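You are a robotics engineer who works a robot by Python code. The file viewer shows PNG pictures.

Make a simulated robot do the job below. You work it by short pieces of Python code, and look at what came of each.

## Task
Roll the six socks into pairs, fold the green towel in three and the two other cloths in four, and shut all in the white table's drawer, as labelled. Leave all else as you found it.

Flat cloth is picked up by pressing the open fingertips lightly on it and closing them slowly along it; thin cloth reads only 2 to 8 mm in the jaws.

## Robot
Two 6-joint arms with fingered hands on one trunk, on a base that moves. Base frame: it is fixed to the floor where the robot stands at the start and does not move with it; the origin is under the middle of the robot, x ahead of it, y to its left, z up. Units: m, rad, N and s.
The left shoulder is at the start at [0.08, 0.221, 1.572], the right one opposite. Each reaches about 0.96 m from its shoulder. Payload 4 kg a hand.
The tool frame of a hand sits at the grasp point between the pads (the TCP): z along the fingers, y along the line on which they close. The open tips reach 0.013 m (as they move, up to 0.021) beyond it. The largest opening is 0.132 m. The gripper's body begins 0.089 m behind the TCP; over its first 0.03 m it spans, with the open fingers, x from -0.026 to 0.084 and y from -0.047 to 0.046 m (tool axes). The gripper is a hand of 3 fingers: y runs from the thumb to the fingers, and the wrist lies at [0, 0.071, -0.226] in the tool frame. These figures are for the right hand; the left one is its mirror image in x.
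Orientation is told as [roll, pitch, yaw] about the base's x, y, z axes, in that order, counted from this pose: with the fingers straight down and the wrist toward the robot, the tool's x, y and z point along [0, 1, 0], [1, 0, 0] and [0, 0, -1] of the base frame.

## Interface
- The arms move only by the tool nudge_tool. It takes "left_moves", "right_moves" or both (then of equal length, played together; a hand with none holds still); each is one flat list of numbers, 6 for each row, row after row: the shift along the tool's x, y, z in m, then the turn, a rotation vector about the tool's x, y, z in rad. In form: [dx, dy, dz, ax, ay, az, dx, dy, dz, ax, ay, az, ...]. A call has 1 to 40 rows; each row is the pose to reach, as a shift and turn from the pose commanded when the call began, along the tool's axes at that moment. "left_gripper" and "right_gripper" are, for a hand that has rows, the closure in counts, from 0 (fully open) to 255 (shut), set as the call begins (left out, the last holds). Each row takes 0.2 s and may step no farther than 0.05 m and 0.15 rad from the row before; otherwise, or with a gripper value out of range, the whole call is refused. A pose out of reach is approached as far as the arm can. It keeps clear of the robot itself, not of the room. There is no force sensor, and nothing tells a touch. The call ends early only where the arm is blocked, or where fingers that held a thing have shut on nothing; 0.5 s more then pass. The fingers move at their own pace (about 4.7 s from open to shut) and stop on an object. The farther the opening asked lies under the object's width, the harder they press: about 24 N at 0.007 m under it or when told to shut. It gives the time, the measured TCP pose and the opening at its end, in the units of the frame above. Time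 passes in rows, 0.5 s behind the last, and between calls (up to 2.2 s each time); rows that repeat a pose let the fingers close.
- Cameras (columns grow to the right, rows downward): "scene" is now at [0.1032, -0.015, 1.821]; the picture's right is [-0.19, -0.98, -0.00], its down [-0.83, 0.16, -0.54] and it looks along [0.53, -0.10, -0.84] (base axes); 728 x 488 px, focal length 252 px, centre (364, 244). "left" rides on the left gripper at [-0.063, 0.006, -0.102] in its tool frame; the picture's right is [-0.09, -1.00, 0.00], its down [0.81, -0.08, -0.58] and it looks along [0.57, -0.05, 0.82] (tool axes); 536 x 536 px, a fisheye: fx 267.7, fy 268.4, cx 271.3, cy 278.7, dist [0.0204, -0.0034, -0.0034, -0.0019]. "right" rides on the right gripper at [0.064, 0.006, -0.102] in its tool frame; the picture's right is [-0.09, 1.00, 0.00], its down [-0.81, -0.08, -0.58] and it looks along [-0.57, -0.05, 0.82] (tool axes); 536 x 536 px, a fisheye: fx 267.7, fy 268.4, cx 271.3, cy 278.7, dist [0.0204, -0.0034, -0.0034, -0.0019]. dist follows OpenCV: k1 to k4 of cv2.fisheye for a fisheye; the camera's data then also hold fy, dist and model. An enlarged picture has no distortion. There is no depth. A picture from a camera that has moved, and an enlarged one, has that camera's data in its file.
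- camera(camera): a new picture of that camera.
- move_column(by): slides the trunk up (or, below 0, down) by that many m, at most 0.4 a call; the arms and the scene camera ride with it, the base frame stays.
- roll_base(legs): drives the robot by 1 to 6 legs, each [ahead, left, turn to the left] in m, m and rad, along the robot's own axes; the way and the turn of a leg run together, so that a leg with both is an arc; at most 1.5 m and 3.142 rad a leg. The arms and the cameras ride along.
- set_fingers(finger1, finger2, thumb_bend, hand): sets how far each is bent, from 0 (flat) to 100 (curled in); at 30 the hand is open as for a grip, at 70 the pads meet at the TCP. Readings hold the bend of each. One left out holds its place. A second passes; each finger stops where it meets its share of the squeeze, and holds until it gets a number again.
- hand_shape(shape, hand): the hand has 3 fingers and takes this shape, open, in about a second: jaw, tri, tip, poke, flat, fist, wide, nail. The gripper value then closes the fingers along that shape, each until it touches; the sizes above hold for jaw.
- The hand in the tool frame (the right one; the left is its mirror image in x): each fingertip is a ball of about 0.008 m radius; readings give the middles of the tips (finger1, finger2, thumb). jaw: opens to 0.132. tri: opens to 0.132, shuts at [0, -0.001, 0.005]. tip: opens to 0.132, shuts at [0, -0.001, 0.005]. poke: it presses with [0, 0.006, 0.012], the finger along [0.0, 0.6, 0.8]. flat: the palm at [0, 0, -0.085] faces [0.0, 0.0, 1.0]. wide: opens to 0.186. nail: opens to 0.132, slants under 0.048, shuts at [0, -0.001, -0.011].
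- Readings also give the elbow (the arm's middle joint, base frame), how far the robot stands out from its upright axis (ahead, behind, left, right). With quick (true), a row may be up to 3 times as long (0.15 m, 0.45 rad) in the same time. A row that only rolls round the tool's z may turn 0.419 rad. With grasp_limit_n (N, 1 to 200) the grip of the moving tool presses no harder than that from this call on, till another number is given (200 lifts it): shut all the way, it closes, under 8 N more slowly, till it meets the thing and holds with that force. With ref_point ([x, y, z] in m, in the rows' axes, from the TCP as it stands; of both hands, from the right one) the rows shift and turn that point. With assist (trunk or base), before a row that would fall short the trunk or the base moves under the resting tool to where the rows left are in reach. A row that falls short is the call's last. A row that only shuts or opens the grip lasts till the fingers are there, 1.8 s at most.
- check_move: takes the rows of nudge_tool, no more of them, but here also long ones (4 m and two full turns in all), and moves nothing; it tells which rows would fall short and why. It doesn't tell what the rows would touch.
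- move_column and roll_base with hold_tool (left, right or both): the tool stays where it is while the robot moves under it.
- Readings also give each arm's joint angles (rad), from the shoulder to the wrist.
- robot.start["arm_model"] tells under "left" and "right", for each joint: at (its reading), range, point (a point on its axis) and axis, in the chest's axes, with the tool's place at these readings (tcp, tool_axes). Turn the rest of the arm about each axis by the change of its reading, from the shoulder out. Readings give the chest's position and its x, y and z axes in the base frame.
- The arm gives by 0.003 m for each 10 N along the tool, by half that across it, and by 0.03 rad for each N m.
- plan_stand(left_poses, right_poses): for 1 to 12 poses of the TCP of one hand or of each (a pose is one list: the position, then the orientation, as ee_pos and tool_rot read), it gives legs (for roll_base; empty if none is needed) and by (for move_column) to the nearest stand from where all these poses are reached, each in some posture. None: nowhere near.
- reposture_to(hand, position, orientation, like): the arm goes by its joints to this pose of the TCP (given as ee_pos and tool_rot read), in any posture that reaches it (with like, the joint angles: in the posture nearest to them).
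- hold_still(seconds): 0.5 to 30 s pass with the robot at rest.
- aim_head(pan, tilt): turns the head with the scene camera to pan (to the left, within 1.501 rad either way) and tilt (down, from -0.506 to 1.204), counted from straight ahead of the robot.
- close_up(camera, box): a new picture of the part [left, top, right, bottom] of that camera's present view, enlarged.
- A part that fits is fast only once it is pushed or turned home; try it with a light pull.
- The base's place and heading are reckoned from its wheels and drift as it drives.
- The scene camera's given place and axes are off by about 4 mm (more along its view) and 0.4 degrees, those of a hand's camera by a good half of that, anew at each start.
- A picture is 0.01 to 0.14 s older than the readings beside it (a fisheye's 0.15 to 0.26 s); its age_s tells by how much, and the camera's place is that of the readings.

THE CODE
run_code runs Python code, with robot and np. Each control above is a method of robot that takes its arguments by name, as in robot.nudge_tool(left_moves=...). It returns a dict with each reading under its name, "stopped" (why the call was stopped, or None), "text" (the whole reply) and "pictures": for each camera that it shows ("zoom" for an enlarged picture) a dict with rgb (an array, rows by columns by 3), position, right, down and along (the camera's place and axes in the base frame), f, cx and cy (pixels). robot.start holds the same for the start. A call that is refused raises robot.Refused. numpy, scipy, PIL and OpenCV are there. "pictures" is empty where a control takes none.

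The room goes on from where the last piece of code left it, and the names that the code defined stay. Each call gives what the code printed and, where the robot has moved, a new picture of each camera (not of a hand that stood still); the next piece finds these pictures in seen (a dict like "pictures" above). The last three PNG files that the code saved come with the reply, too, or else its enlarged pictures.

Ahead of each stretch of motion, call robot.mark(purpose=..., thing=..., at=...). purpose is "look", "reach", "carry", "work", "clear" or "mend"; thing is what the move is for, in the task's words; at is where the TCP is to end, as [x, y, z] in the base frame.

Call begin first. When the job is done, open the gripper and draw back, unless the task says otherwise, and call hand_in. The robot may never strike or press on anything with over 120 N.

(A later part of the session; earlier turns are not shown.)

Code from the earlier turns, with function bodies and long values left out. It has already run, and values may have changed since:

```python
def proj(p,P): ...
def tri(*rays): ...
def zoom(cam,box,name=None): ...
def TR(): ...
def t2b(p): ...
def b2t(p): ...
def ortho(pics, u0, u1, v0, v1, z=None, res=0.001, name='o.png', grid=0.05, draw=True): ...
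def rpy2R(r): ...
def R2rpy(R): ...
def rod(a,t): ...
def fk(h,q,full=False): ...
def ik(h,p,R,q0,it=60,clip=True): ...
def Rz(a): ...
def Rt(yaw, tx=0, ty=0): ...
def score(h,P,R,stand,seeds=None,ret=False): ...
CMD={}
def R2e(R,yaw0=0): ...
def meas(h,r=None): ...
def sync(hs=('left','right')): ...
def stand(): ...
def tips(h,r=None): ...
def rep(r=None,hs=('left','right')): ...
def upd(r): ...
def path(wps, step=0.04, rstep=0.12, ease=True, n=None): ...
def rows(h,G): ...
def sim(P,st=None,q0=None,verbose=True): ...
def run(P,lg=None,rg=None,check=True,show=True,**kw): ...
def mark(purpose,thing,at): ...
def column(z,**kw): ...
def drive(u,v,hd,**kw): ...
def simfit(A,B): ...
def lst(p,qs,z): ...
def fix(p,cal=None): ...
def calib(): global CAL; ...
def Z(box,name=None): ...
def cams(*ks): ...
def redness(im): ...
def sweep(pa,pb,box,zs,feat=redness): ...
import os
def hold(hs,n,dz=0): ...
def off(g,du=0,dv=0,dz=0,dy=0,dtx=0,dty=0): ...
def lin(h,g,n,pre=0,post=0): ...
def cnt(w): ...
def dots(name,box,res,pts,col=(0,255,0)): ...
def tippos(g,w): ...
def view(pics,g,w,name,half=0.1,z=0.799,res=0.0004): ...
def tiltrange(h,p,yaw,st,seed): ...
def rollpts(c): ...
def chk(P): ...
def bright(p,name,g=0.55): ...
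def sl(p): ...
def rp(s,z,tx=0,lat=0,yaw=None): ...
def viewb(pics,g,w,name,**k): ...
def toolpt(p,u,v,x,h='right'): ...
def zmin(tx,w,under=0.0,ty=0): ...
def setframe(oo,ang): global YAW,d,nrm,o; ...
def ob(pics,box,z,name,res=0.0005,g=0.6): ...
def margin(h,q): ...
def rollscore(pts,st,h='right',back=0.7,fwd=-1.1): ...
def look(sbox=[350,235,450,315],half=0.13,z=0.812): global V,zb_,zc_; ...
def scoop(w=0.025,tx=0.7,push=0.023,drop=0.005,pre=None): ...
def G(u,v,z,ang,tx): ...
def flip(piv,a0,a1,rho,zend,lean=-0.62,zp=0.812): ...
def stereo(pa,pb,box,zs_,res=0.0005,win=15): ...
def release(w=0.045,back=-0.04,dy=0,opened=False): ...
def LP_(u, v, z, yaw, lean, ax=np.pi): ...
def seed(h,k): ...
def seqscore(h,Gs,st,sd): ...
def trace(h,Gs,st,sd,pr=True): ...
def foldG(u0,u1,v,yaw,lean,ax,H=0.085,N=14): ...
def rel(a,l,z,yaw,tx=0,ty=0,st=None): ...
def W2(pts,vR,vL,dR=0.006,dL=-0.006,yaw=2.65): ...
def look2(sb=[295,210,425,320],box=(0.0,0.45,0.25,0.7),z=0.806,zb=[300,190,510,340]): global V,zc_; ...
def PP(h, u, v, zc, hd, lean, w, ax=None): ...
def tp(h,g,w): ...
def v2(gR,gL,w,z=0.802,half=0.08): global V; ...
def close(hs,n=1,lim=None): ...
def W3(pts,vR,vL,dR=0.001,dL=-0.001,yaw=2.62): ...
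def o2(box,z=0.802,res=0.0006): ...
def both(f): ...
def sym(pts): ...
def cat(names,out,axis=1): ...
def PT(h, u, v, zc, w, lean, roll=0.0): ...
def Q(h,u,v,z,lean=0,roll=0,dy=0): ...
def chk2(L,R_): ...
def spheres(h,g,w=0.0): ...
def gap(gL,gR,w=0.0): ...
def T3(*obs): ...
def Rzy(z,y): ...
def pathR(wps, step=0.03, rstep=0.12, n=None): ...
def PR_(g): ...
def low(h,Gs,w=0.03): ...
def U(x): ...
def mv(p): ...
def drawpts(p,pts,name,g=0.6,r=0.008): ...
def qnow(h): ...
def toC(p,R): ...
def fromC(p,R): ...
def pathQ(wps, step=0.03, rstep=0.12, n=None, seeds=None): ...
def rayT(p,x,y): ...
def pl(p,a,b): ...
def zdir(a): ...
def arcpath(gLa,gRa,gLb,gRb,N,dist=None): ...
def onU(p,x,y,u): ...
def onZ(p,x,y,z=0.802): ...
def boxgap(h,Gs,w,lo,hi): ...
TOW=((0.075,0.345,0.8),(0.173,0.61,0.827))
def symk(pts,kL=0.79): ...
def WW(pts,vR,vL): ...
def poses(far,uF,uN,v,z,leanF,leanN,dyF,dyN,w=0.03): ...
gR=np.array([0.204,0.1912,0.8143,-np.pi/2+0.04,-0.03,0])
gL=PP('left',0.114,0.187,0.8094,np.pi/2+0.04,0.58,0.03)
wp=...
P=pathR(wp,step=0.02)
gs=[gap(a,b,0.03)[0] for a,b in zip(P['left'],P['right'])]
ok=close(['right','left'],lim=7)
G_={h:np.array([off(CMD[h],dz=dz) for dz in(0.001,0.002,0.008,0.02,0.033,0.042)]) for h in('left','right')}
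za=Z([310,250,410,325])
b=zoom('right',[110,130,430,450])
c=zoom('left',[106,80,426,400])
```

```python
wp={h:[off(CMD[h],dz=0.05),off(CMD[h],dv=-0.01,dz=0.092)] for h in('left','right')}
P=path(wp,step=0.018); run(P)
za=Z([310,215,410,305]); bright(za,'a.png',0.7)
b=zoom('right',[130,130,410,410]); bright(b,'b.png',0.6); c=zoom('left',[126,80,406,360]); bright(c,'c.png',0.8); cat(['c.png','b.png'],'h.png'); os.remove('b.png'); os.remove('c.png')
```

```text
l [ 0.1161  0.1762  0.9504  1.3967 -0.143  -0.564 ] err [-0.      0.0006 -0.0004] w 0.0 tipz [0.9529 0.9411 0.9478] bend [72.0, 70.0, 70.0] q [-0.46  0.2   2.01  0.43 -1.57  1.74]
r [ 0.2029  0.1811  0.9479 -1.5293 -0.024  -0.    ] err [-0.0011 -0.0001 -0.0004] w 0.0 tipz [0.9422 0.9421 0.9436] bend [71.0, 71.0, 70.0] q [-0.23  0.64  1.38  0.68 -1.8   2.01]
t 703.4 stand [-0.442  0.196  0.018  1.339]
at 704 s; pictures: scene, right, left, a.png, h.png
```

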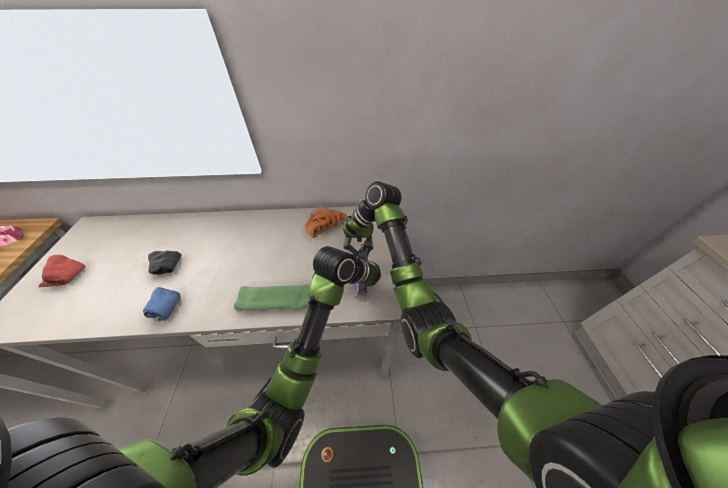

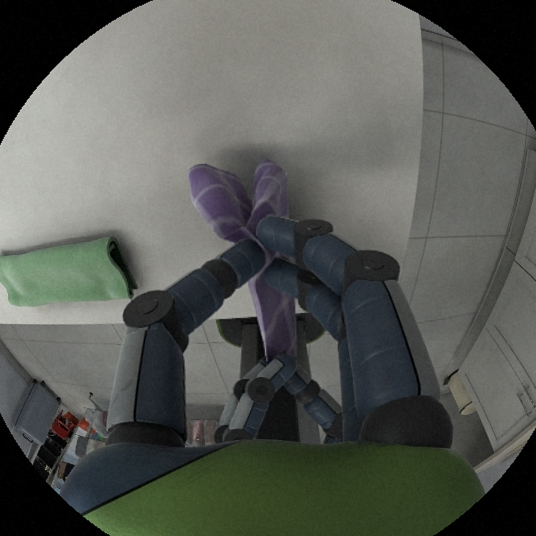

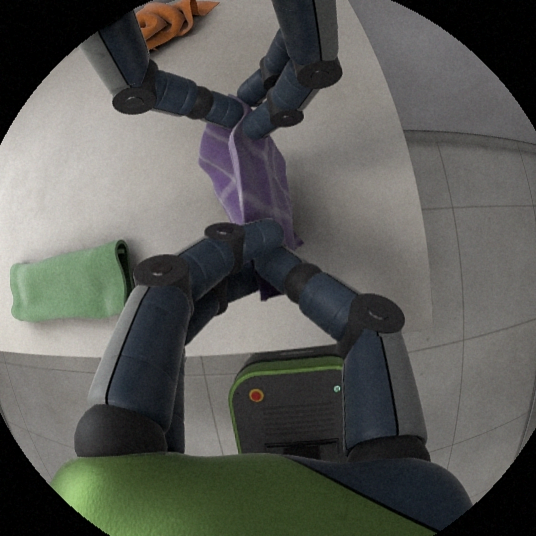

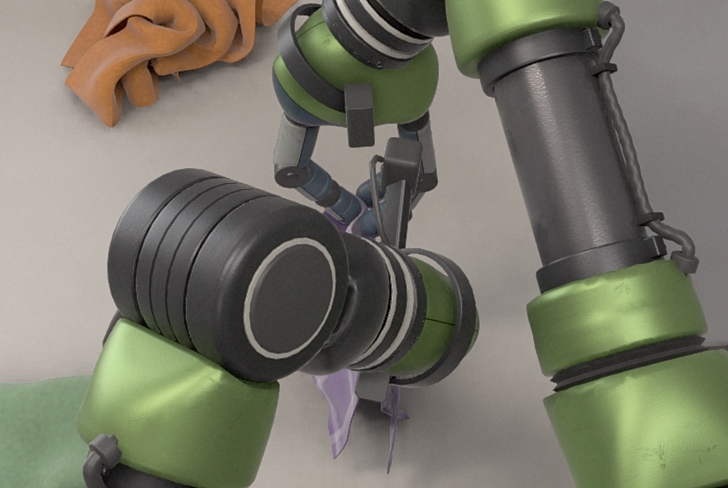

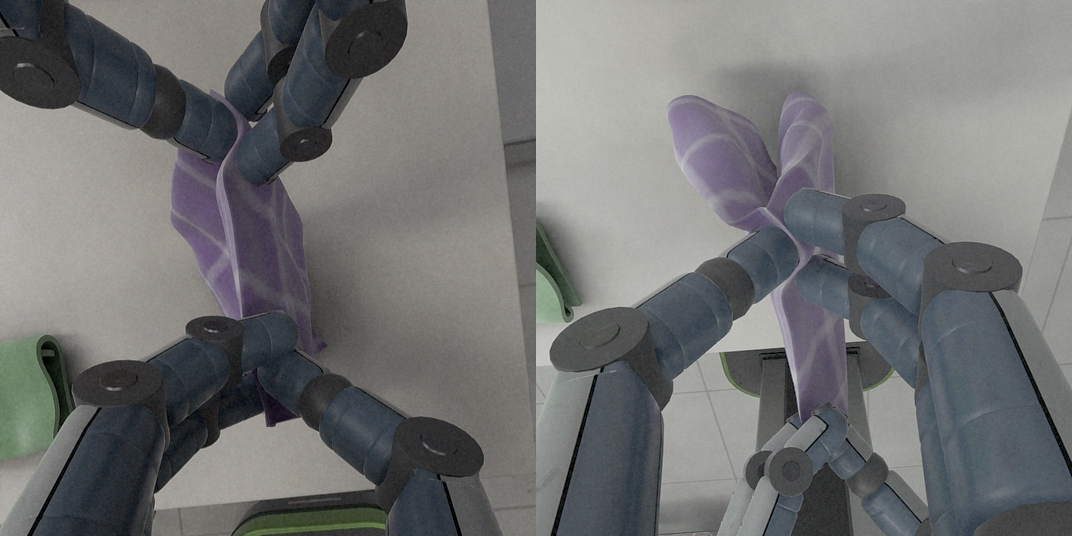

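```python
hR,hL=CMD['right'].copy(),CMD['left'].copy()
def both(pts):  # (du,v,z of right hand, roll about u [+: wrists toward -v])
    o={'right':[],'left':[]}
    for du,v,z,roR,roL in pts:
        for h,g,ro in(('right',hR,roR),('left',hL,roL)):
            R_=Rt(*g[3:]); c=g[:3]+R_@np.array([0,0,0.005]); R2=rod(np.array([1.,0,0]),ro)@R_
            c2=c+np.array([du,v-hR[1],z-hR[2]]); o[h].append((c2-R2@np.array([0,0,0.005]),R2))
    return o
for du in (0,0.02):
  for ro in(0,0.25,-0.25):
    P=pathR(both([(du/2,0.06,0.945,ro/2,0),(du,-0.04,0.938,ro,0),(du,-0.045,0.89,ro,0)]),step=0.02); print(du,ro); sim(P); print(min(gap(a,b)[0] for a,b in zip(P['left'],P['right'])))
```

```text
0 0
 sim right rows 16 margin,row,joint (np.float64(0.0), 10, 4) max dq 0.04 lowest elbow/wrist 1.046 BAD [(10, np.float64(0.001)), (11, np.float64(0.005)), (12, np.float64(0.005))] end [ 0.17  0.57  1.32  0.71 -1.94  1.63]
 sim left rows 16 margin,row,joint (np.float64(0.46), 0, 4) max dq 0.06 lowest elbow/wrist 0.981  [] end [-0.84  0.49  1.38  0.21 -1.14  1.96]
0.02
0 0.25
 sim right rows 16 margin,row,joint (np.float64(0.01), 11, 4) max dq 0.05 lowest elbow/wrist 1.050  [] end [ 0.26  0.59  1.22  0.96 -1.93  1.59]
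 sim left rows 16 margin,row,joint (np.float64(0.46), 0, 4) max dq 0.06 lowest elbow/wrist 0.981  [] end [-0.84  0.49  1.38  0.21 -1.14  1.96]
0.017
0 -0.25
 sim right rows 16 margin,row,joint (np.float64(0.0), 9, 4) max dq 0.05 lowest elbow/wrist 1.043 BAD [(9, np.float64(0.003)), (10, np.float64(0.009)), (11, np.float64(0.011)), (12, np.float64(0.011))] end [ 0.06  0.56  1.36  0.45 -1.94  1.65]
 sim left rows 16 margin,row,joint (np.float64(0.46), 0, 4) max dq 0.06 lowest elbow/wrist 0.981  [] end [-0.84  0.49  1.38  0.21 -1.14  1.96]
0.021
0.02 0
 sim right rows 16 margin,row,joint (np.float64(0.02), 11, 4) max dq 0.04 lowest elbow/wrist 1.059  [] end [ 0.16  0.63  1.22  0.7  -1.9   1.61]
 sim left rows 16 margin,row,joint (np.float64(0.46), 0, 4) max dq 0.07 lowest elbow/wrist 0.981  [] end [-0.82  0.53  1.31  0.23 -1.12  1.93]
0.02
0.02 0.25
 sim right rows 16 margin,row,joint (np.float64(0.04), 11, 4) max dq 0.05 lowest elbow/wrist 1.056  [] end [ 0.25  0.66  1.11  0.94 -1.9   1.56]
 sim left rows 16 margin,row,joint (np.float64(0.46), 0, 4) max dq 0.07 lowest elbow/wrist 0.981  [] end [-0.82  0.53  1.31  0.23 -1.12  1.93]
0.017
0.02 -0.25
 sim right rows 16 margin,row,joint (np.float64(0.01), 12, 4) max dq 0.05 lowest elbow/wrist 1.057  [] end [ 0.06  0.62  1.27  0.44 -1.9   1.63]
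 sim left rows 16 margin,row,joint (np.float64(0.46), 0, 4) max dq 0.07 lowest elbow/wrist 0.981  [] end [-0.82  0.53  1.31  0.23 -1.12  1.93]
0.021
at 704 s; pictures: none, as the robot has not moved
```

```python
P=pathR(both([(0.02,0.07,0.942,0.08,0),(0.03,-0.025,0.934,0.15,0),(0.03,-0.047,0.90,0.12,0),(0.03,-0.036,0.862,0.05,0)]),step=0.018); ok,_=sim(P); gm=min(gap(a,b)[0] for a,b in zip(P['left'],P['right'])); print(gm)
if ok and gm>0.01 and chk(P):
    mark('work','purple cloth',P['right'][-1]); run(P)
    za=Z([370,240,470,330]); bright(za,'a.png',0.7)
    b=zoom('right',[130,110,410,390]); bright(b,'b.png',0.6); c=zoom('left',[126,80,406,360]); bright(c,'c.png',0.8); cat(['c.png','b.png'],'h.png'); os.remove('b.png'); os.remove('c.png')
```

```text
sim right rows 19 margin,row,joint (np.float64(0.07), 12, 4) max dq 0.04 lowest elbow/wrist 1.063  [] end [ 0.16  0.65  1.09  0.73 -1.82  1.55]
 sim left rows 19 margin,row,joint (np.float64(0.46), 0, 4) max dq 0.06 lowest elbow/wrist 0.982  [] end [-0.79  0.52  1.24  0.25 -1.06  1.88]
0.017
left hand would fall short: row 14, 15, 16, 17, 18 (row 14: the arm would meet the other arm; short by 0.009 m and 0.0 rad; the last pose is in reach with the trunk moved by -0.2 m; with assist the robot looks for a place from which the rows are in reach)
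right hand would fall short: row 17, 18 (row 17: the arm would meet the other arm; short by 0.015 m and 0.035 rad; another posture of the arm reaches the last pose; with assist the robot looks for a place from which the rows are in reach)
left
at 706 s; pictures: scene
```

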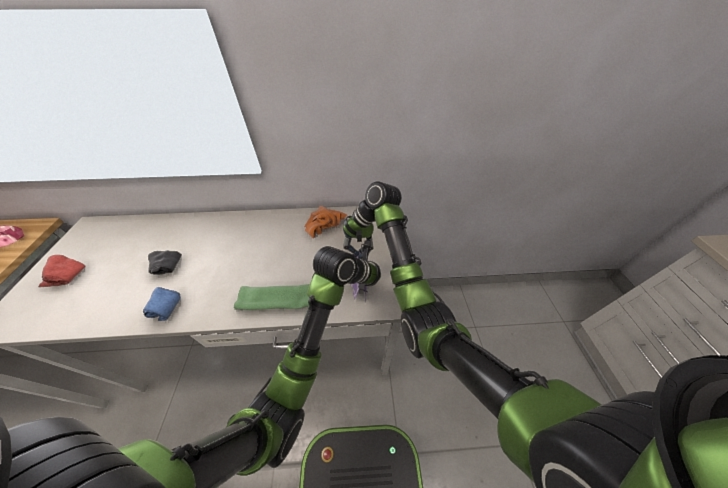

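```python
def full(roR,roL,du=0.03):
    return [(du*0.7,0.07,0.942,roR*0.6,roL*0.6),(du,-0.025,0.934,roR,roL),(du,-0.047,0.90,roR,roL),(du,-0.036,0.862,roR,roL),(du,-0.005,0.838,roR*0.8,roL),(du,0.05,0.828,roR*0.3,roL*1.0),(du,0.12,0.825,-0.1,-0.3),(du,0.185,0.823,-0.25,-0.35)]
for roR,roL in((0.15,-0.2),(0.3,0),(0.3,-0.2),(0.4,-0.3),(0.0,-0.35)):
    P=pathR(both(full(roR,roL)),step=0.02); ok,_=sim(P,verbose=False); print(roR,roL,ok,len(P['left']),min(gap(a,b)[0] for a,b in zip(P['left'],P['right'])),chk(P))
```

```text
0.15 -0.2 True 30 0.017 True
0.3 0 True 30 0.017 True
0.3 -0.2 True 30 0.017 True
0.4 -0.3 True 30 0.017 True
0.0 -0.35 True 30 0.017 True
at 706 s; pictures: scene
```

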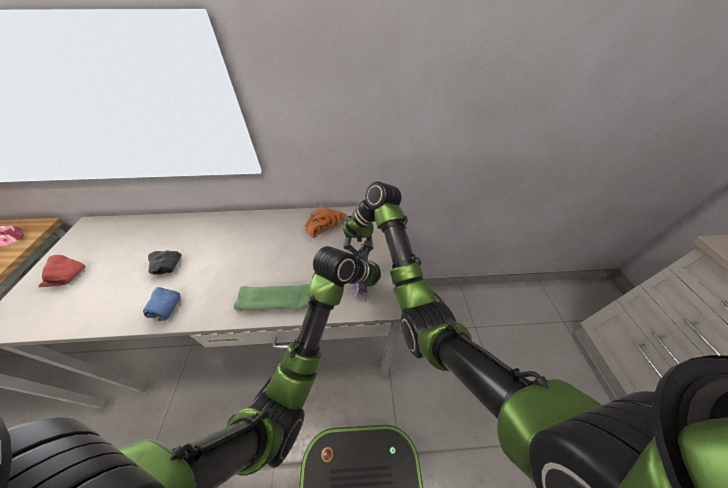

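```python
FF=full(0.12,-0.28)
P=pathR(both(FF[:4]),step=0.018); ok,_=sim(P)
if ok and chk(P):
    mark('work','purple cloth',P['right'][-1]); run(P)
    za=Z([370,240,470,330]); bright(za,'a.png',0.7)
    b=zoom('right',[130,110,410,390]); bright(b,'b.png',0.6); c=zoom('left',[126,80,406,360]); bright(c,'c.png',0.8); cat(['c.png','b.png'],'h.png'); os.remove('b.png'); os.remove('c.png')
```

```text
sim right rows 19 margin,row,joint (np.float64(0.07), 13, 4) max dq 0.04 lowest elbow/wrist 1.064  [] end [ 0.19  0.66  1.06  0.8  -1.82  1.53]
 sim left rows 19 margin,row,joint (np.float64(0.47), 0, 4) max dq 0.06 lowest elbow/wrist 0.981  [] end [-0.72  0.41  1.35  0.54 -0.89  1.76]
r [ 0.2334 -0.037   0.8617 -1.5293  0.091   0.007 ] err [-0.0006 -0.0004 -0.0003] w 0.0 tipz [0.8556 0.8553 0.8585] bend [71.0, 71.0, 70.0] q [ 0.19  0.65  1.09  0.8  -1.83  1.54]
l [ 0.1458 -0.0398  0.8643  1.3987  0.133  -0.614 ] err [-0.0003  0.0007 -0.    ] w 0.0 tipz [0.8669 0.852  0.8623] bend [72.0, 70.0, 70.0] q [-0.72  0.4   1.37  0.53 -0.9   1.77]
t 711.2 stand [-0.442  0.196  0.018  1.339]
at 711 s; pictures: scene, right, left, a.png, h.png
```

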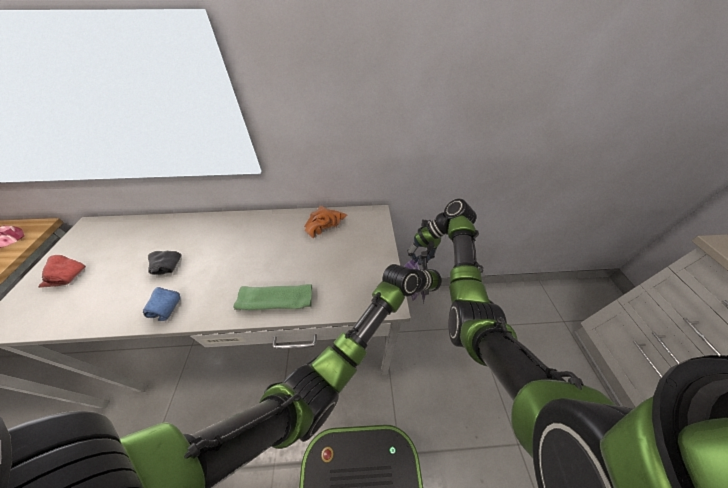

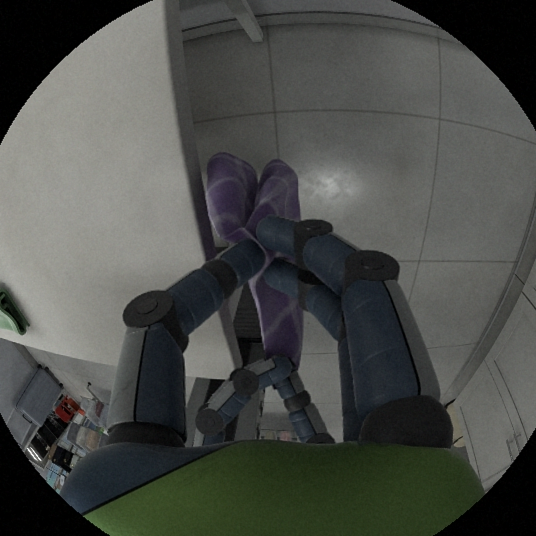

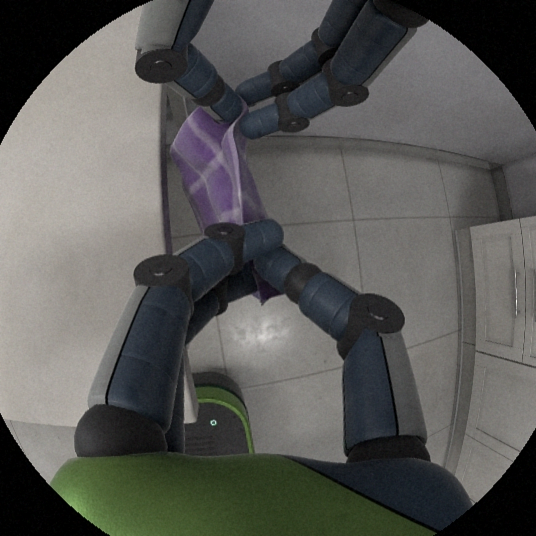

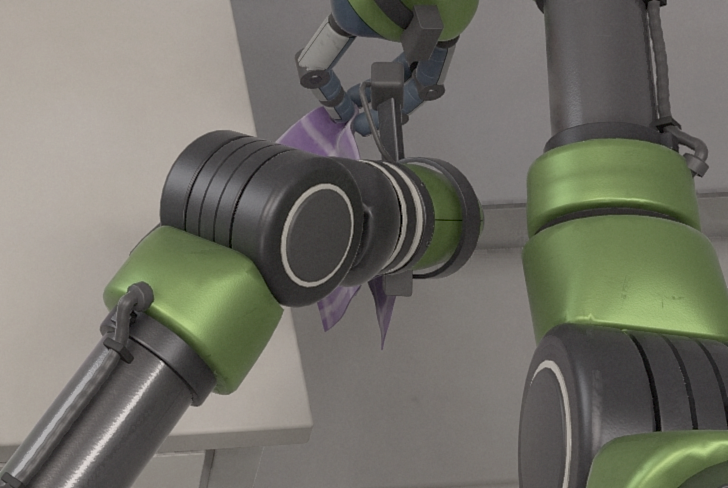

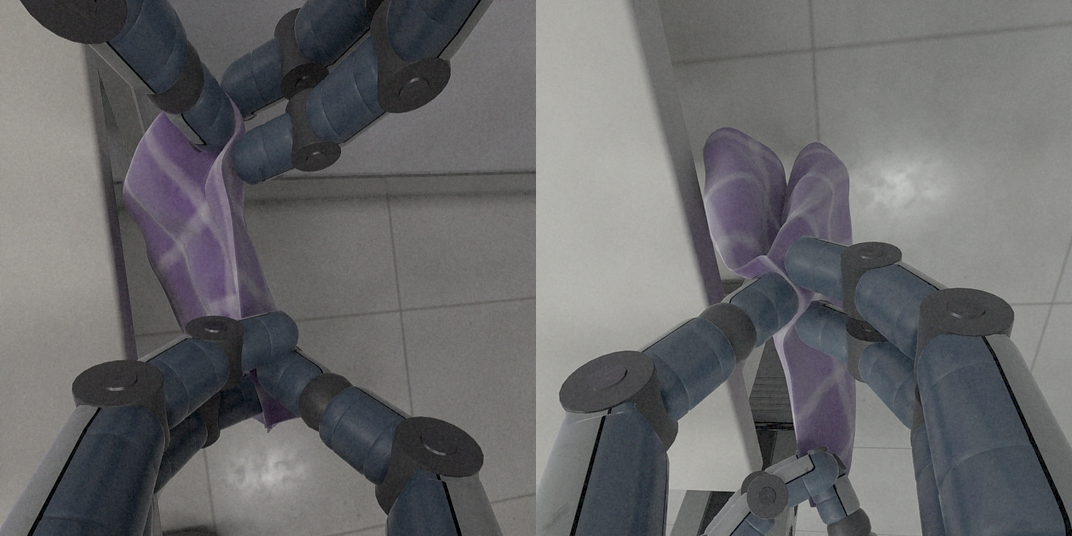

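```python
P=pathR(both(FF[4:]),step=0.014); ok,_=sim(P); print(low('left',P['left'],0),low('right',P['right'],0))
if ok and chk(P):
    mark('work','purple cloth',P['right'][-1]); run(P)
    za=Z([330,240,420,315]); bright(za,'a.png',0.7)
    b=zoom('right',[200,130,500,430]); bright(b,'b.png',0.6); c=zoom('left',[186,60,486,360]); bright(c,'c.png',0.8); cat(['c.png','b.png'],'h.png'); os.remove('b.png'); os.remove('c.png')
```

```text
sim right rows 20 margin,row,joint (np.float64(0.2), 0, 4) max dq 0.05 lowest elbow/wrist 1.056  [] end [-0.32  0.77  0.81  0.4  -1.46  1.85]
 sim left rows 20 margin,row,joint (np.float64(0.52), 19, 1) max dq 0.03 lowest elbow/wrist 0.970  [] end [-0.28  0.09  1.65  0.91 -1.14  1.34]
0.805 0.808
r [ 0.2342  0.1864  0.8233 -1.5263 -0.276  -0.011 ] err [0.0002 0.0001 0.0005] w 0.0 tipz [0.8187 0.8191 0.8166] bend [71.0, 71.0, 70.0] q [-0.31  0.76  0.83  0.41 -1.48  1.85]
l [ 0.1463  0.1814  0.8253  1.3917  0.201  -0.627 ] err [0.0001 0.0005 0.0001] w 0.0 tipz [0.8279 0.8124 0.8235] bend [72.0, 70.0, 70.0] q [-0.28  0.09  1.66  0.9  -1.14  1.35]
t 716.5 stand [-0.442  0.196  0.018  1.339]
at 716 s; pictures: scene, right, left, a.png, h.png
```

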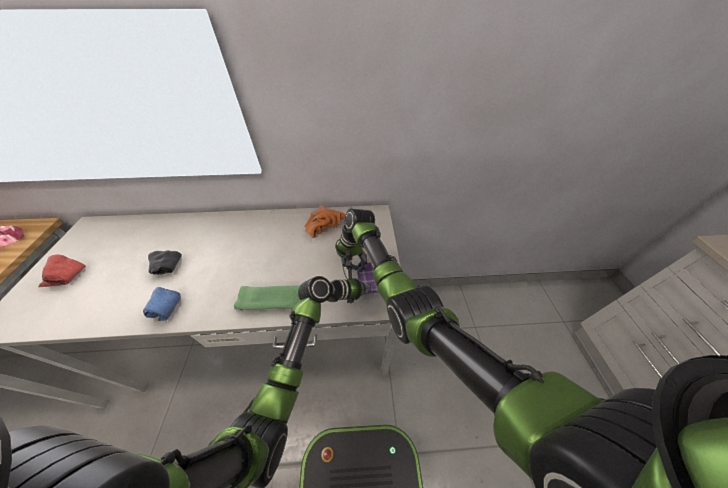

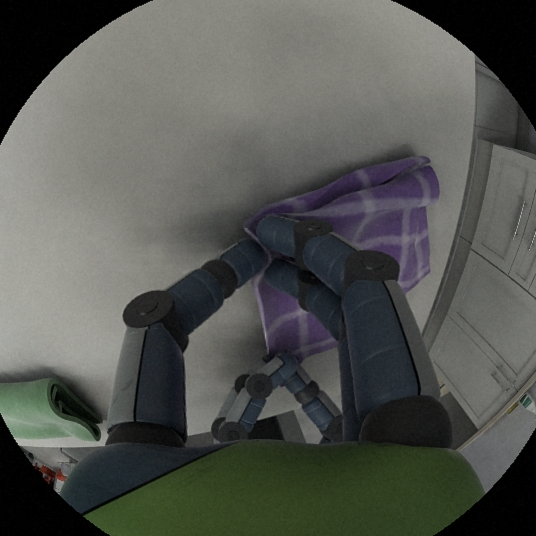

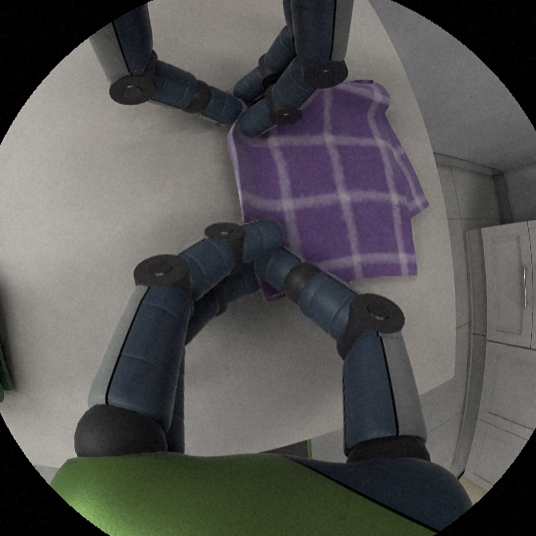

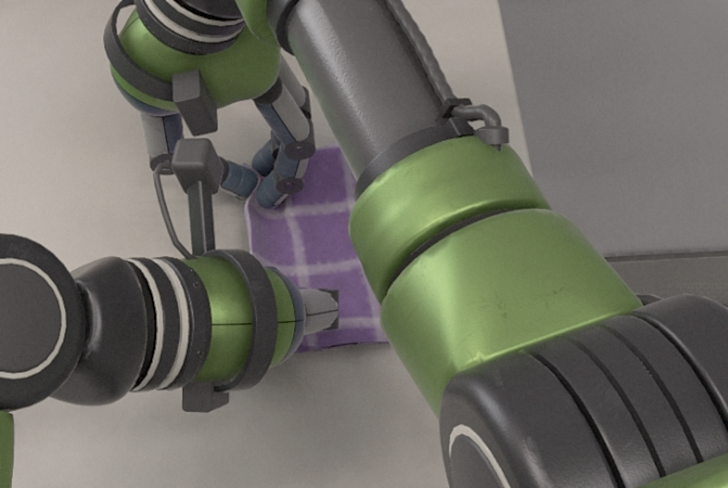

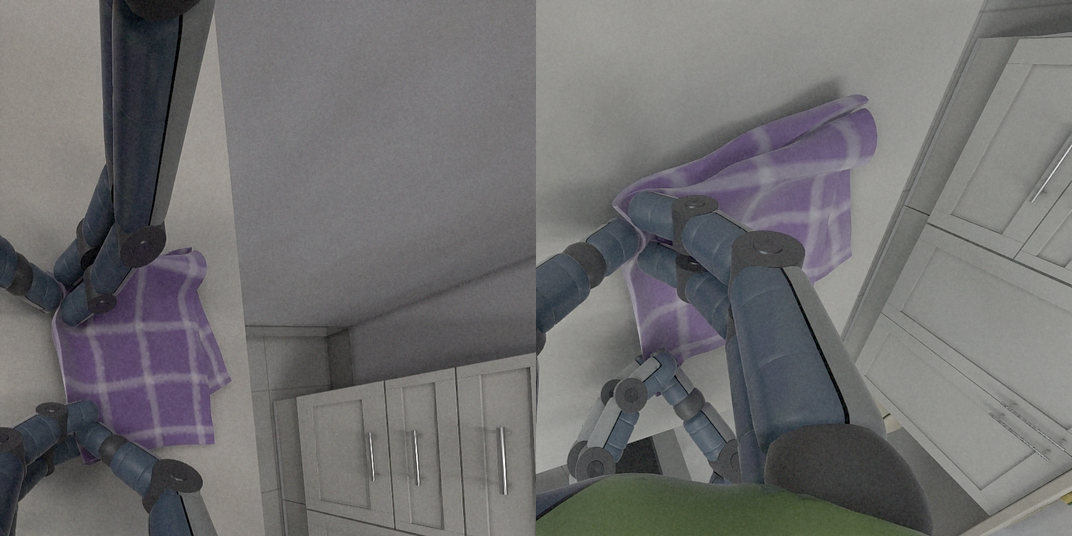

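```python
V=cams(); o2((0.08,0.32,0.0,0.26),0.806,0.0005)
c=zoom('left',[300,60,460,300]); bright(c,'c.png',0.7)
b=zoom('right',[330,130,480,300]); bright(b,'b.png',0.55)
```

```text
at 716 s; pictures: h.png, c.png, b.png
```

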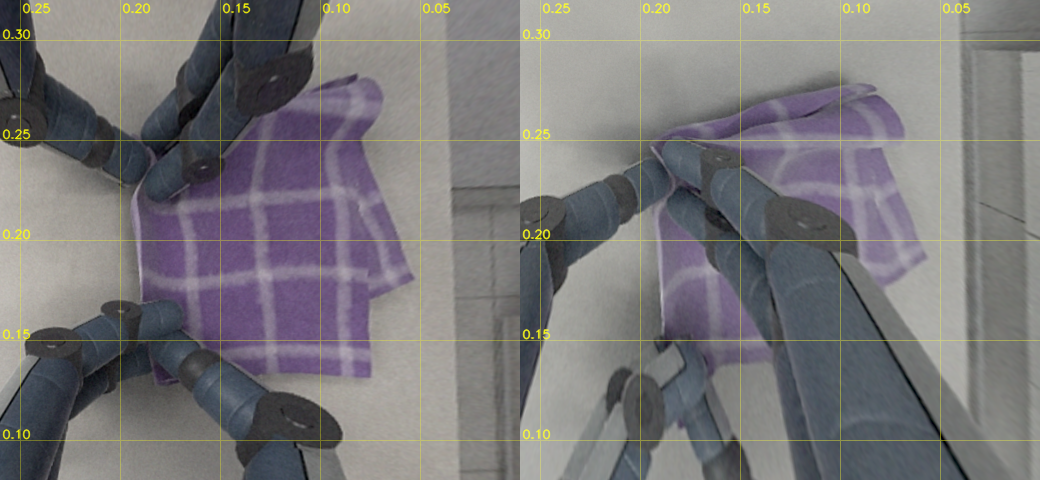

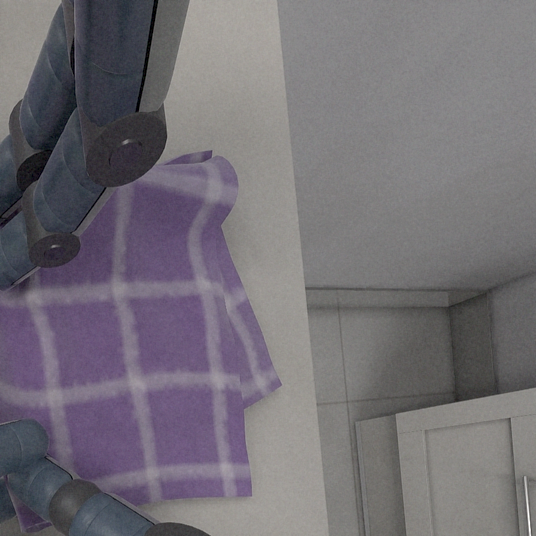

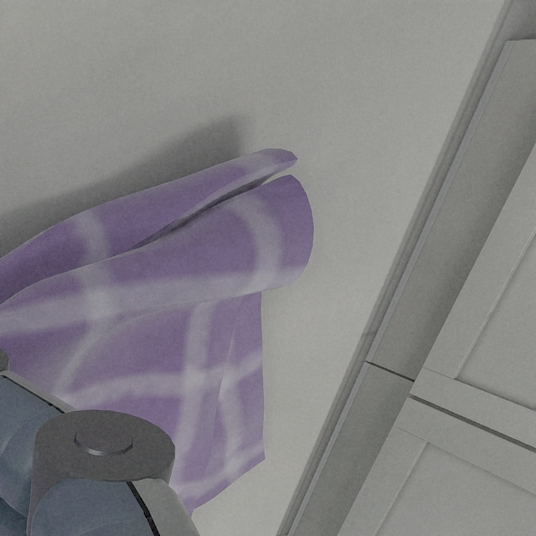

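```python
hR,hL=CMD['right'].copy(),CMD['left'].copy()
mark('clear','purple cloth',off(hR,0.01,-0.04,0.11))
P=pathR(both([(0,hR[1]+0.011,hR[2]+0.001,0,0)]),n=3); run(P,lg=cnt(0.028),rg=cnt(0.028),show=False)
w_=both([(0,hR[1]+0.028,hR[2]+0.001,0.08,0.08),(0,hR[1]+0.036,hR[2]+0.025,0.15,0.12)])
w_['right'].append(PR_(np.array([0.235,0.15,0.93,-1.65,0.05,0]))); w_['left'].append(PR_(np.array([0.2,0.34,0.93,1.6,0.2,-0.35])))
P=pathR(w_,step=0.018); ok,_=sim(P); gm=min(gap(a,b,0.028)[0] for a,b in zip(P['left'],P['right'])); print(gm,boxgap('left',P['left'],0.028,*TOW))
if ok and gm>0.01 and chk(P):
    run(P)
    V=cams(); ob(V['right'],(0.05,0.35,0.0,0.3),0.806,'o.png',0.0006,0.6)
    za=Z([295,195,365,250]); bright(za,'a.png',0.7)
```

```text
sim right rows 14 margin,row,joint (np.float64(0.33), 13, 4) max dq 0.07 lowest elbow/wrist 1.062  [] end [-0.14  0.66  1.27  0.73 -1.68  1.98]
 sim left rows 14 margin,row,joint (np.float64(0.38), 13, 4) max dq 0.05 lowest elbow/wrist 0.969  [] end [ 0.05  0.36  1.69  0.9  -1.63  1.7 ]
0.013 0.0723
r [ 0.2344  0.15    0.93   -1.6483  0.052   0.005 ] err [-0.0006  0.      0.    ] w 0.0291 tipz [0.9238 0.9236 0.9274] bend [61.0, 61.0, 61.0] q [-0.14  0.65  1.29  0.73 -1.68  1.99]
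l [ 0.1995  0.3403  0.9305  1.5997  0.204  -0.346 ] err [-0.0005  0.0003  0.0005] w 0.0274 tipz [0.9248 0.9173 0.9312] bend [62.0, 62.0, 62.0] q [ 0.05  0.35  1.7   0.91 -1.64  1.7 ]
t 720.9 stand [-0.442  0.196  0.018  1.339]
at 721 s; pictures: scene, right, left, o.png, a.png
```

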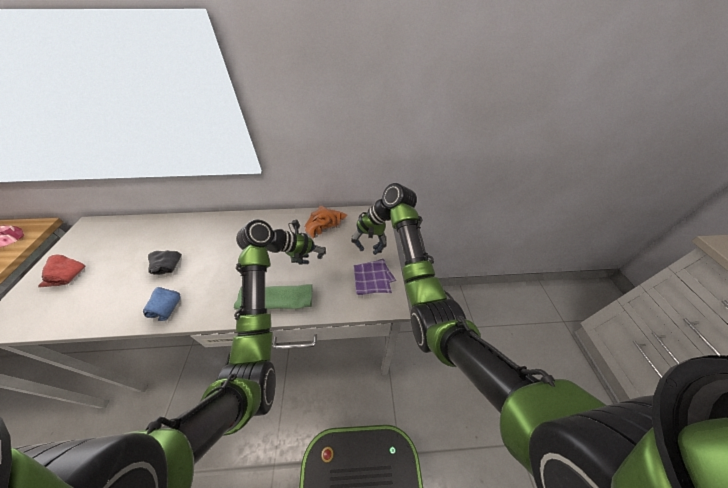

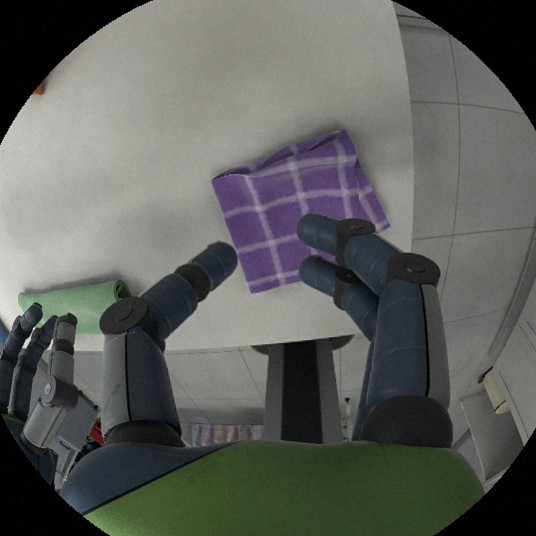

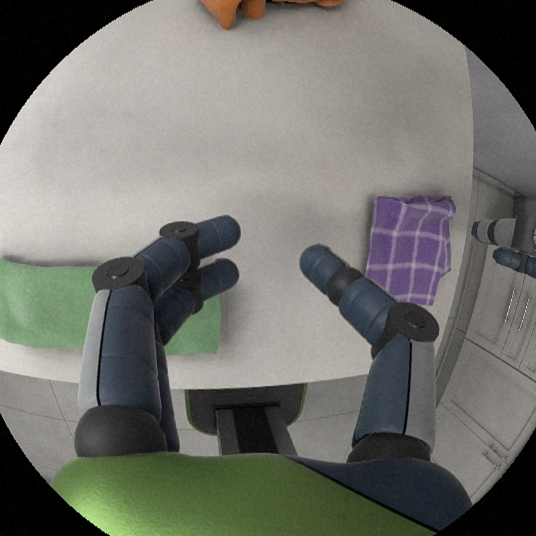

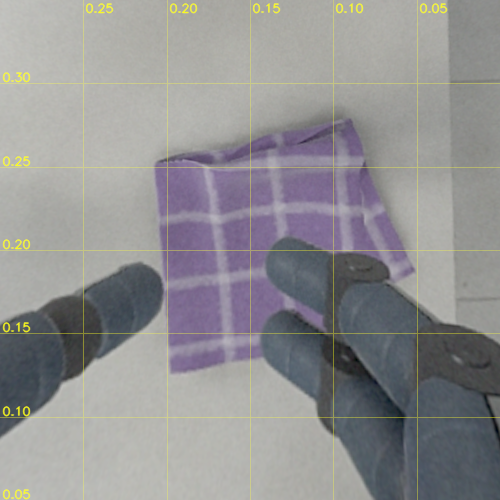

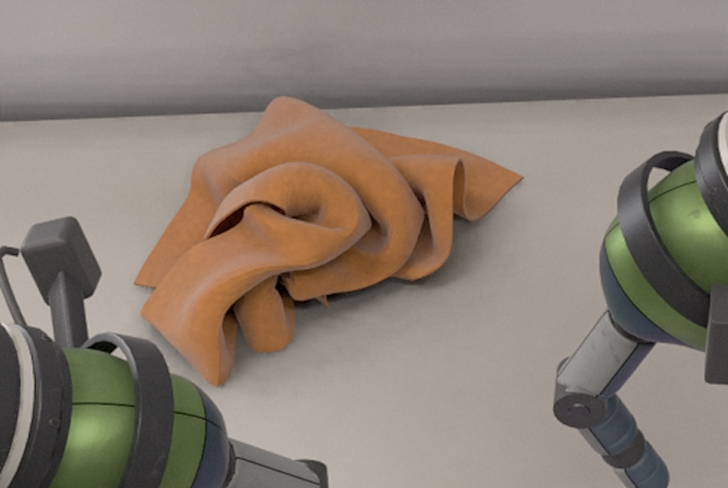

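```python
mark('reach','orange cloth',(0.37,0.34,0.93))
drive(-0.272,0.196,0.018); upd(robot.hold_still(seconds=0.5)); sync(); rep()
V=cams()
za=Z([270,225,370,300]); bright(za,'a.png',0.7); bright(V['left'],'c.png',0.7); bright(V['right'],'b.png',0.6)
```

```text
l [ 0.3685  0.3426  0.9307  1.6027  0.202  -0.347 ] err [0. 0. 0.] w 0.0274 tipz [0.9251 0.9175 0.9314] bend [62.0, 62.0, 62.0] q [ 0.05  0.35  1.7   0.9  -1.64  1.7 ]
r [ 0.4037  0.1523  0.9302 -1.6453  0.051   0.005 ] err [0. 0. 0.] w 0.0291 tipz [0.924  0.9238 0.9275] bend [61.0, 61.0, 61.0] q [-0.14  0.65  1.29  0.73 -1.68  1.99]
t 724.0 stand [-0.275  0.192  0.021  1.339]
at 724 s; pictures: scene, right, left, a.png, c.png, b.png
```

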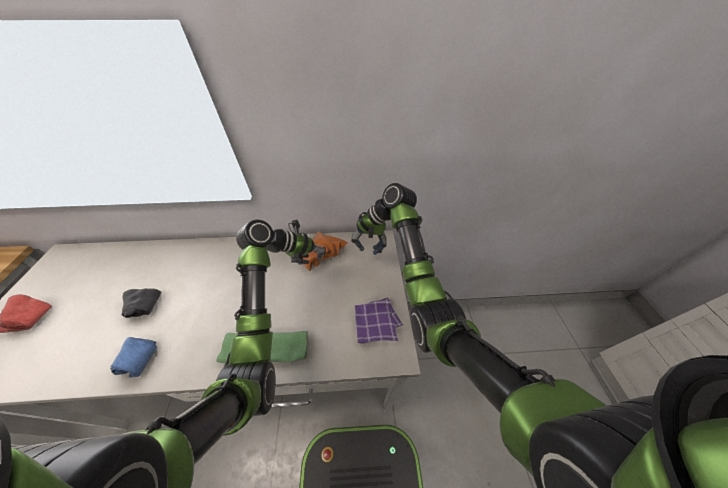

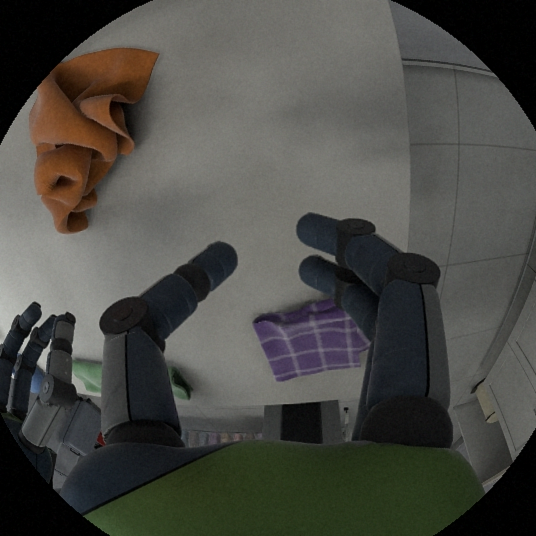

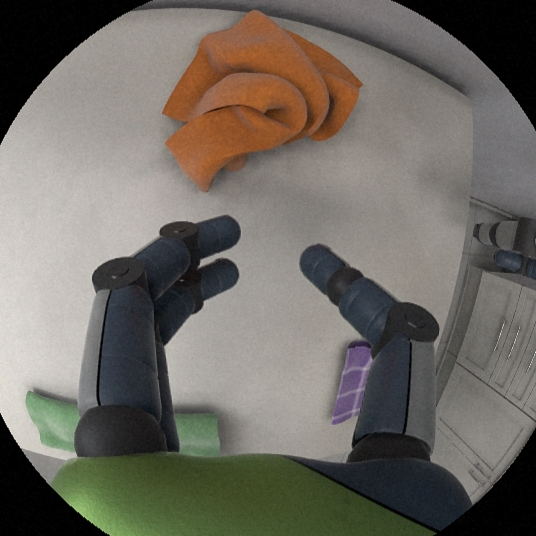

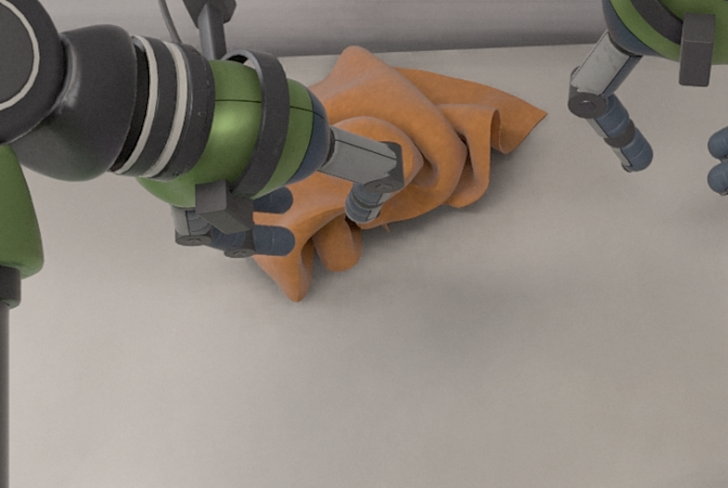

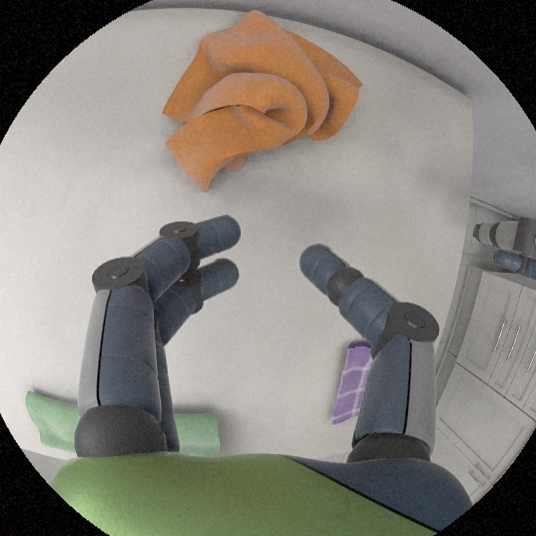

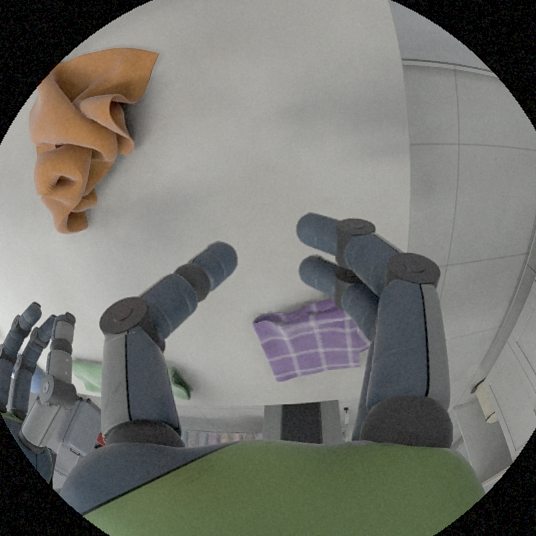

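```python
zc=zoom('left',[150,0,370,210]); bright(zc,'c.png',0.75); zb=zoom('right',[15,35,200,245]); bright(zb,'b.png',0.55)
zc2=zoom('left',[150,85,270,200]); bright(zc2,'d.png',0.7)
```

```text
at 724 s; pictures: c.png, b.png, d.png
```

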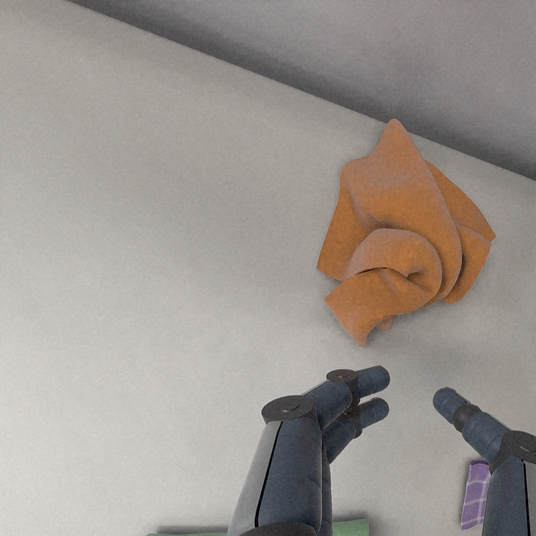

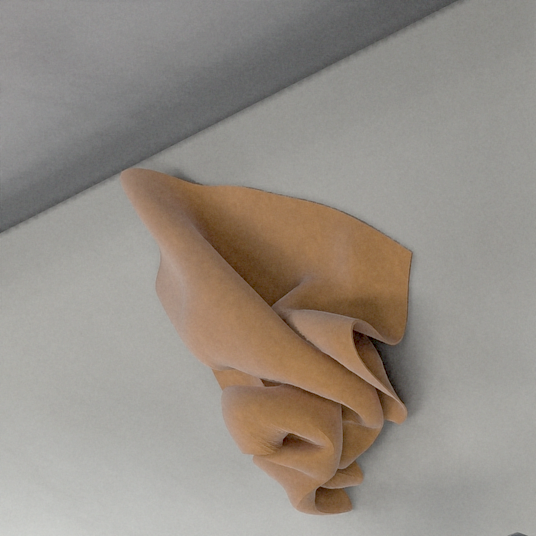

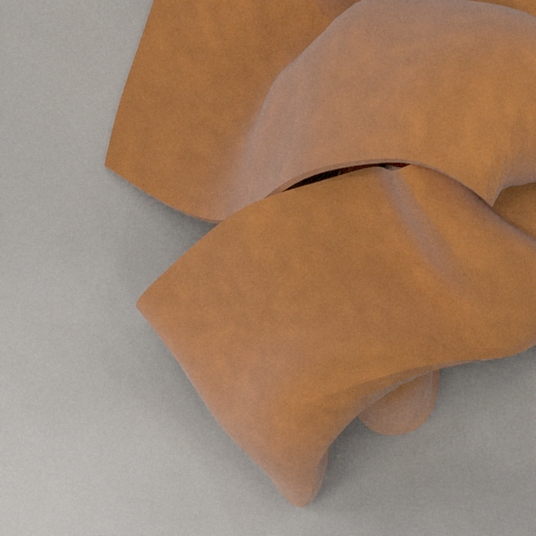

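```python
print('A',T3((zc,496,237),(zb,412,253),(za,548,112)),onZ(zc,496,237),onZ(zb,412,253),onZ(za,548,112))
print('B',onZ(zc,318,268),onZ(zc2,105,165))
print('peak',T3((zc,395,119),(zb,124,174),(za,350,47)))
print('back edge table',[onZ(zc,x,y,0.8005) for x,y in((70,2),(300,88),(530,178))],[onZ(zb,x,y,0.8005) for x,y in((5,232),(230,122),(455,5))])
print('A back edge',[onZ(zb,x,y) for x,y in((380,230),(340,210),(280,195),(200,184))],'side',[onZ(zb,x,y) for x,y in((408,290),(403,340))])
print('B edges',[onZ(zc2,x,y) for x,y in((125,85),(153,2),(160,198),(215,220))])
ob(V['left'],(0.36,0.64,0.18,0.48),0.802,'l.png',0.0005,0.8); ob(V['right'],(0.36,0.64,0.18,0.48),0.802,'r.png',0.0005,0.6); cat(['l.png','r.png'],'h.png'); os.remove('l.png'); os.remove('r.png')
s=zoom('scene',[380,200,520,330]); bright(s,'a.png',0.7)
```

```text
A (array([0.5456, 0.2308, 0.7981]), array([0.0007, 0.0012, 0.0015])) [0.5436 0.2323 0.802 ] [0.5454 0.23   0.802 ] [0.5401 0.2305 0.802 ]
B [0.4716 0.4231 0.802 ] [0.4714 0.4245 0.802 ]
peak (array([0.592 , 0.3596, 0.8147]), array([0.0018, 0.0009, 0.0025]))
back edge table [array([0.5929, 0.5728, 0.8005]), array([0.5995, 0.4366, 0.8005]), array([0.6073, 0.2032, 0.8005])] [array([0.5986, 0.4738, 0.8005]), array([0.6034, 0.3008, 0.8005]), array([0.6083, 0.1757, 0.8005])]
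A back edge [array([0.5568, 0.2439, 0.802 ]), array([0.5674, 0.2623, 0.802 ]), array([0.5782, 0.2922, 0.802 ]), array([0.5897, 0.3339, 0.802 ])] side [array([0.5317, 0.2403, 0.802 ]), array([0.5104, 0.256 , 0.802 ])]
B edges [array([0.4884, 0.4202, 0.802 ]), array([0.5058, 0.4144, 0.802 ]), array([0.4671, 0.4125, 0.802 ]), array([0.465, 0.4  , 0.802])]
at 724 s; pictures: h.png, a.png
```

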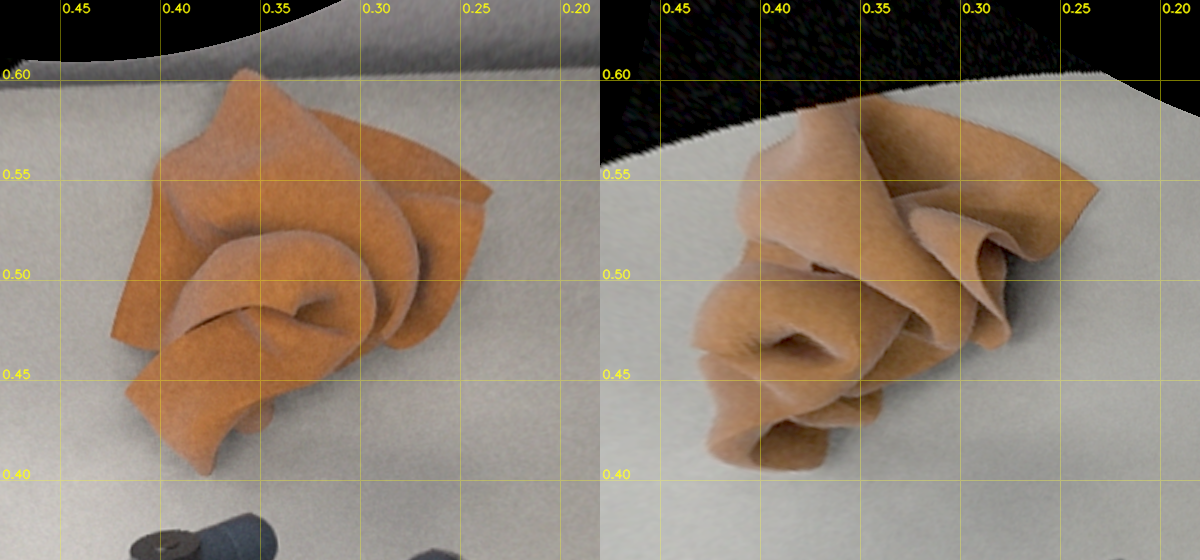

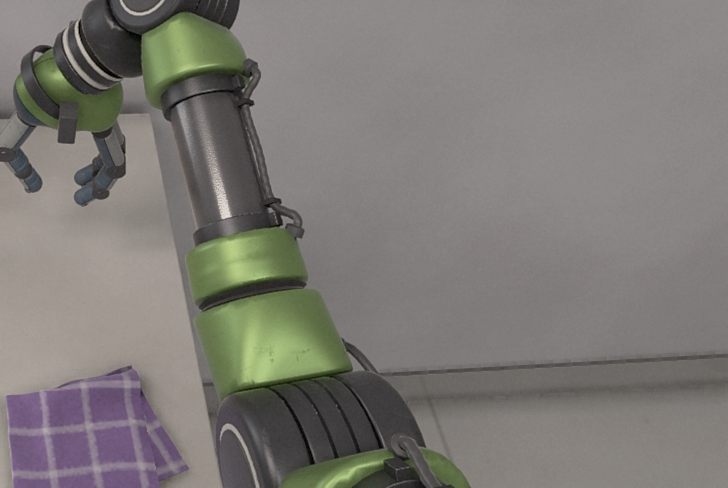

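```python
def umax(h,g,w): c,r_=spheres(h,g,w); return round(float((c[:,0]+r_).max()),3)
A_=np.array([0.544,0.231]); B_=np.array([0.4715,0.424])
for h,c0,yws in(('right',B_,(-0.9,-1.08,-1.3)),('left',A_,(1.75,2.0,2.25)),('left',A_-[0.05,0],(1.75,2.0))):
  for yw in yws:
    p=c0+0.015*np.array([np.cos(yw),np.sin(yw)]); g=np.r_[p,0.813,yw,-0.03,0]
    print(h,c0,yw,'umax',umax(h,g,0.023),[[round(float(score(h,g[:3],Rt(*g[3:]),(su,sv,0.02,cz),[qnow(h)])),2) for cz in(1.339,1.25,1.15)] for su,sv in((-0.275,0.192),(-0.2,0.192),(-0.2,0.33))])
print('wall',[onZ(s,x,y,0.0) for x,y in((420,407),(720,392))],[onZ(s,x,y,0.1) for x,y in((420,372),(720,355))])
```

```text
right [0.4715 0.424 ] -0.9 umax 0.589 [[-0.7, -0.57, -0.48], [-0.41, -0.27, -0.17], [-0.14, 0.1, 0.07]]
right [0.4715 0.424 ] -1.08 umax 0.577 [[-0.64, -0.51, -0.41], [-0.35, -0.21, -0.1], [-0.08, 0.34, 0.13]]
right [0.4715 0.424 ] -1.3 umax 0.567 [[-0.57, -0.43, -0.33], [-0.28, -0.13, -0.02], [0.01, 0.4, 0.21]]
left [0.544 0.231] 1.75 umax 0.634 [[-0.42, -0.27, -0.17], [-0.05, 0.41, 0.38], [-0.25, -0.07, 0.26]]
left [0.544 0.231] 2.0 umax 0.624 [[-0.34, -0.19, -0.06], [0.19, 0.57, 0.47], [-0.18, 0.1, 0.45]]
left [0.544 0.231] 2.25 umax 0.61 [[-0.28, -0.13, 0.14], [0.38, 0.58, 0.49], [-0.11, 0.31, 0.36]]
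left [0.494 0.231] 1.75 umax 0.584 [[-0.19, -0.09, 0.4], [0.54, 0.45, 0.26], [0.02, 0.52, 0.47]]
left [0.494 0.231] 2.0 umax 0.574 [[-0.12, 0.33, 0.54], [0.67, 0.55, 0.36], [0.32, 0.63, 0.53]]
wall [array([ 0.6299, -0.5245,  0.    ]), array([ 0.6444, -1.0893, -0.    ])] [array([ 0.6471, -0.4992,  0.1   ]), array([ 0.6658, -1.0454,  0.1   ])]
at 724 s; pictures: none, as the robot has not moved
```

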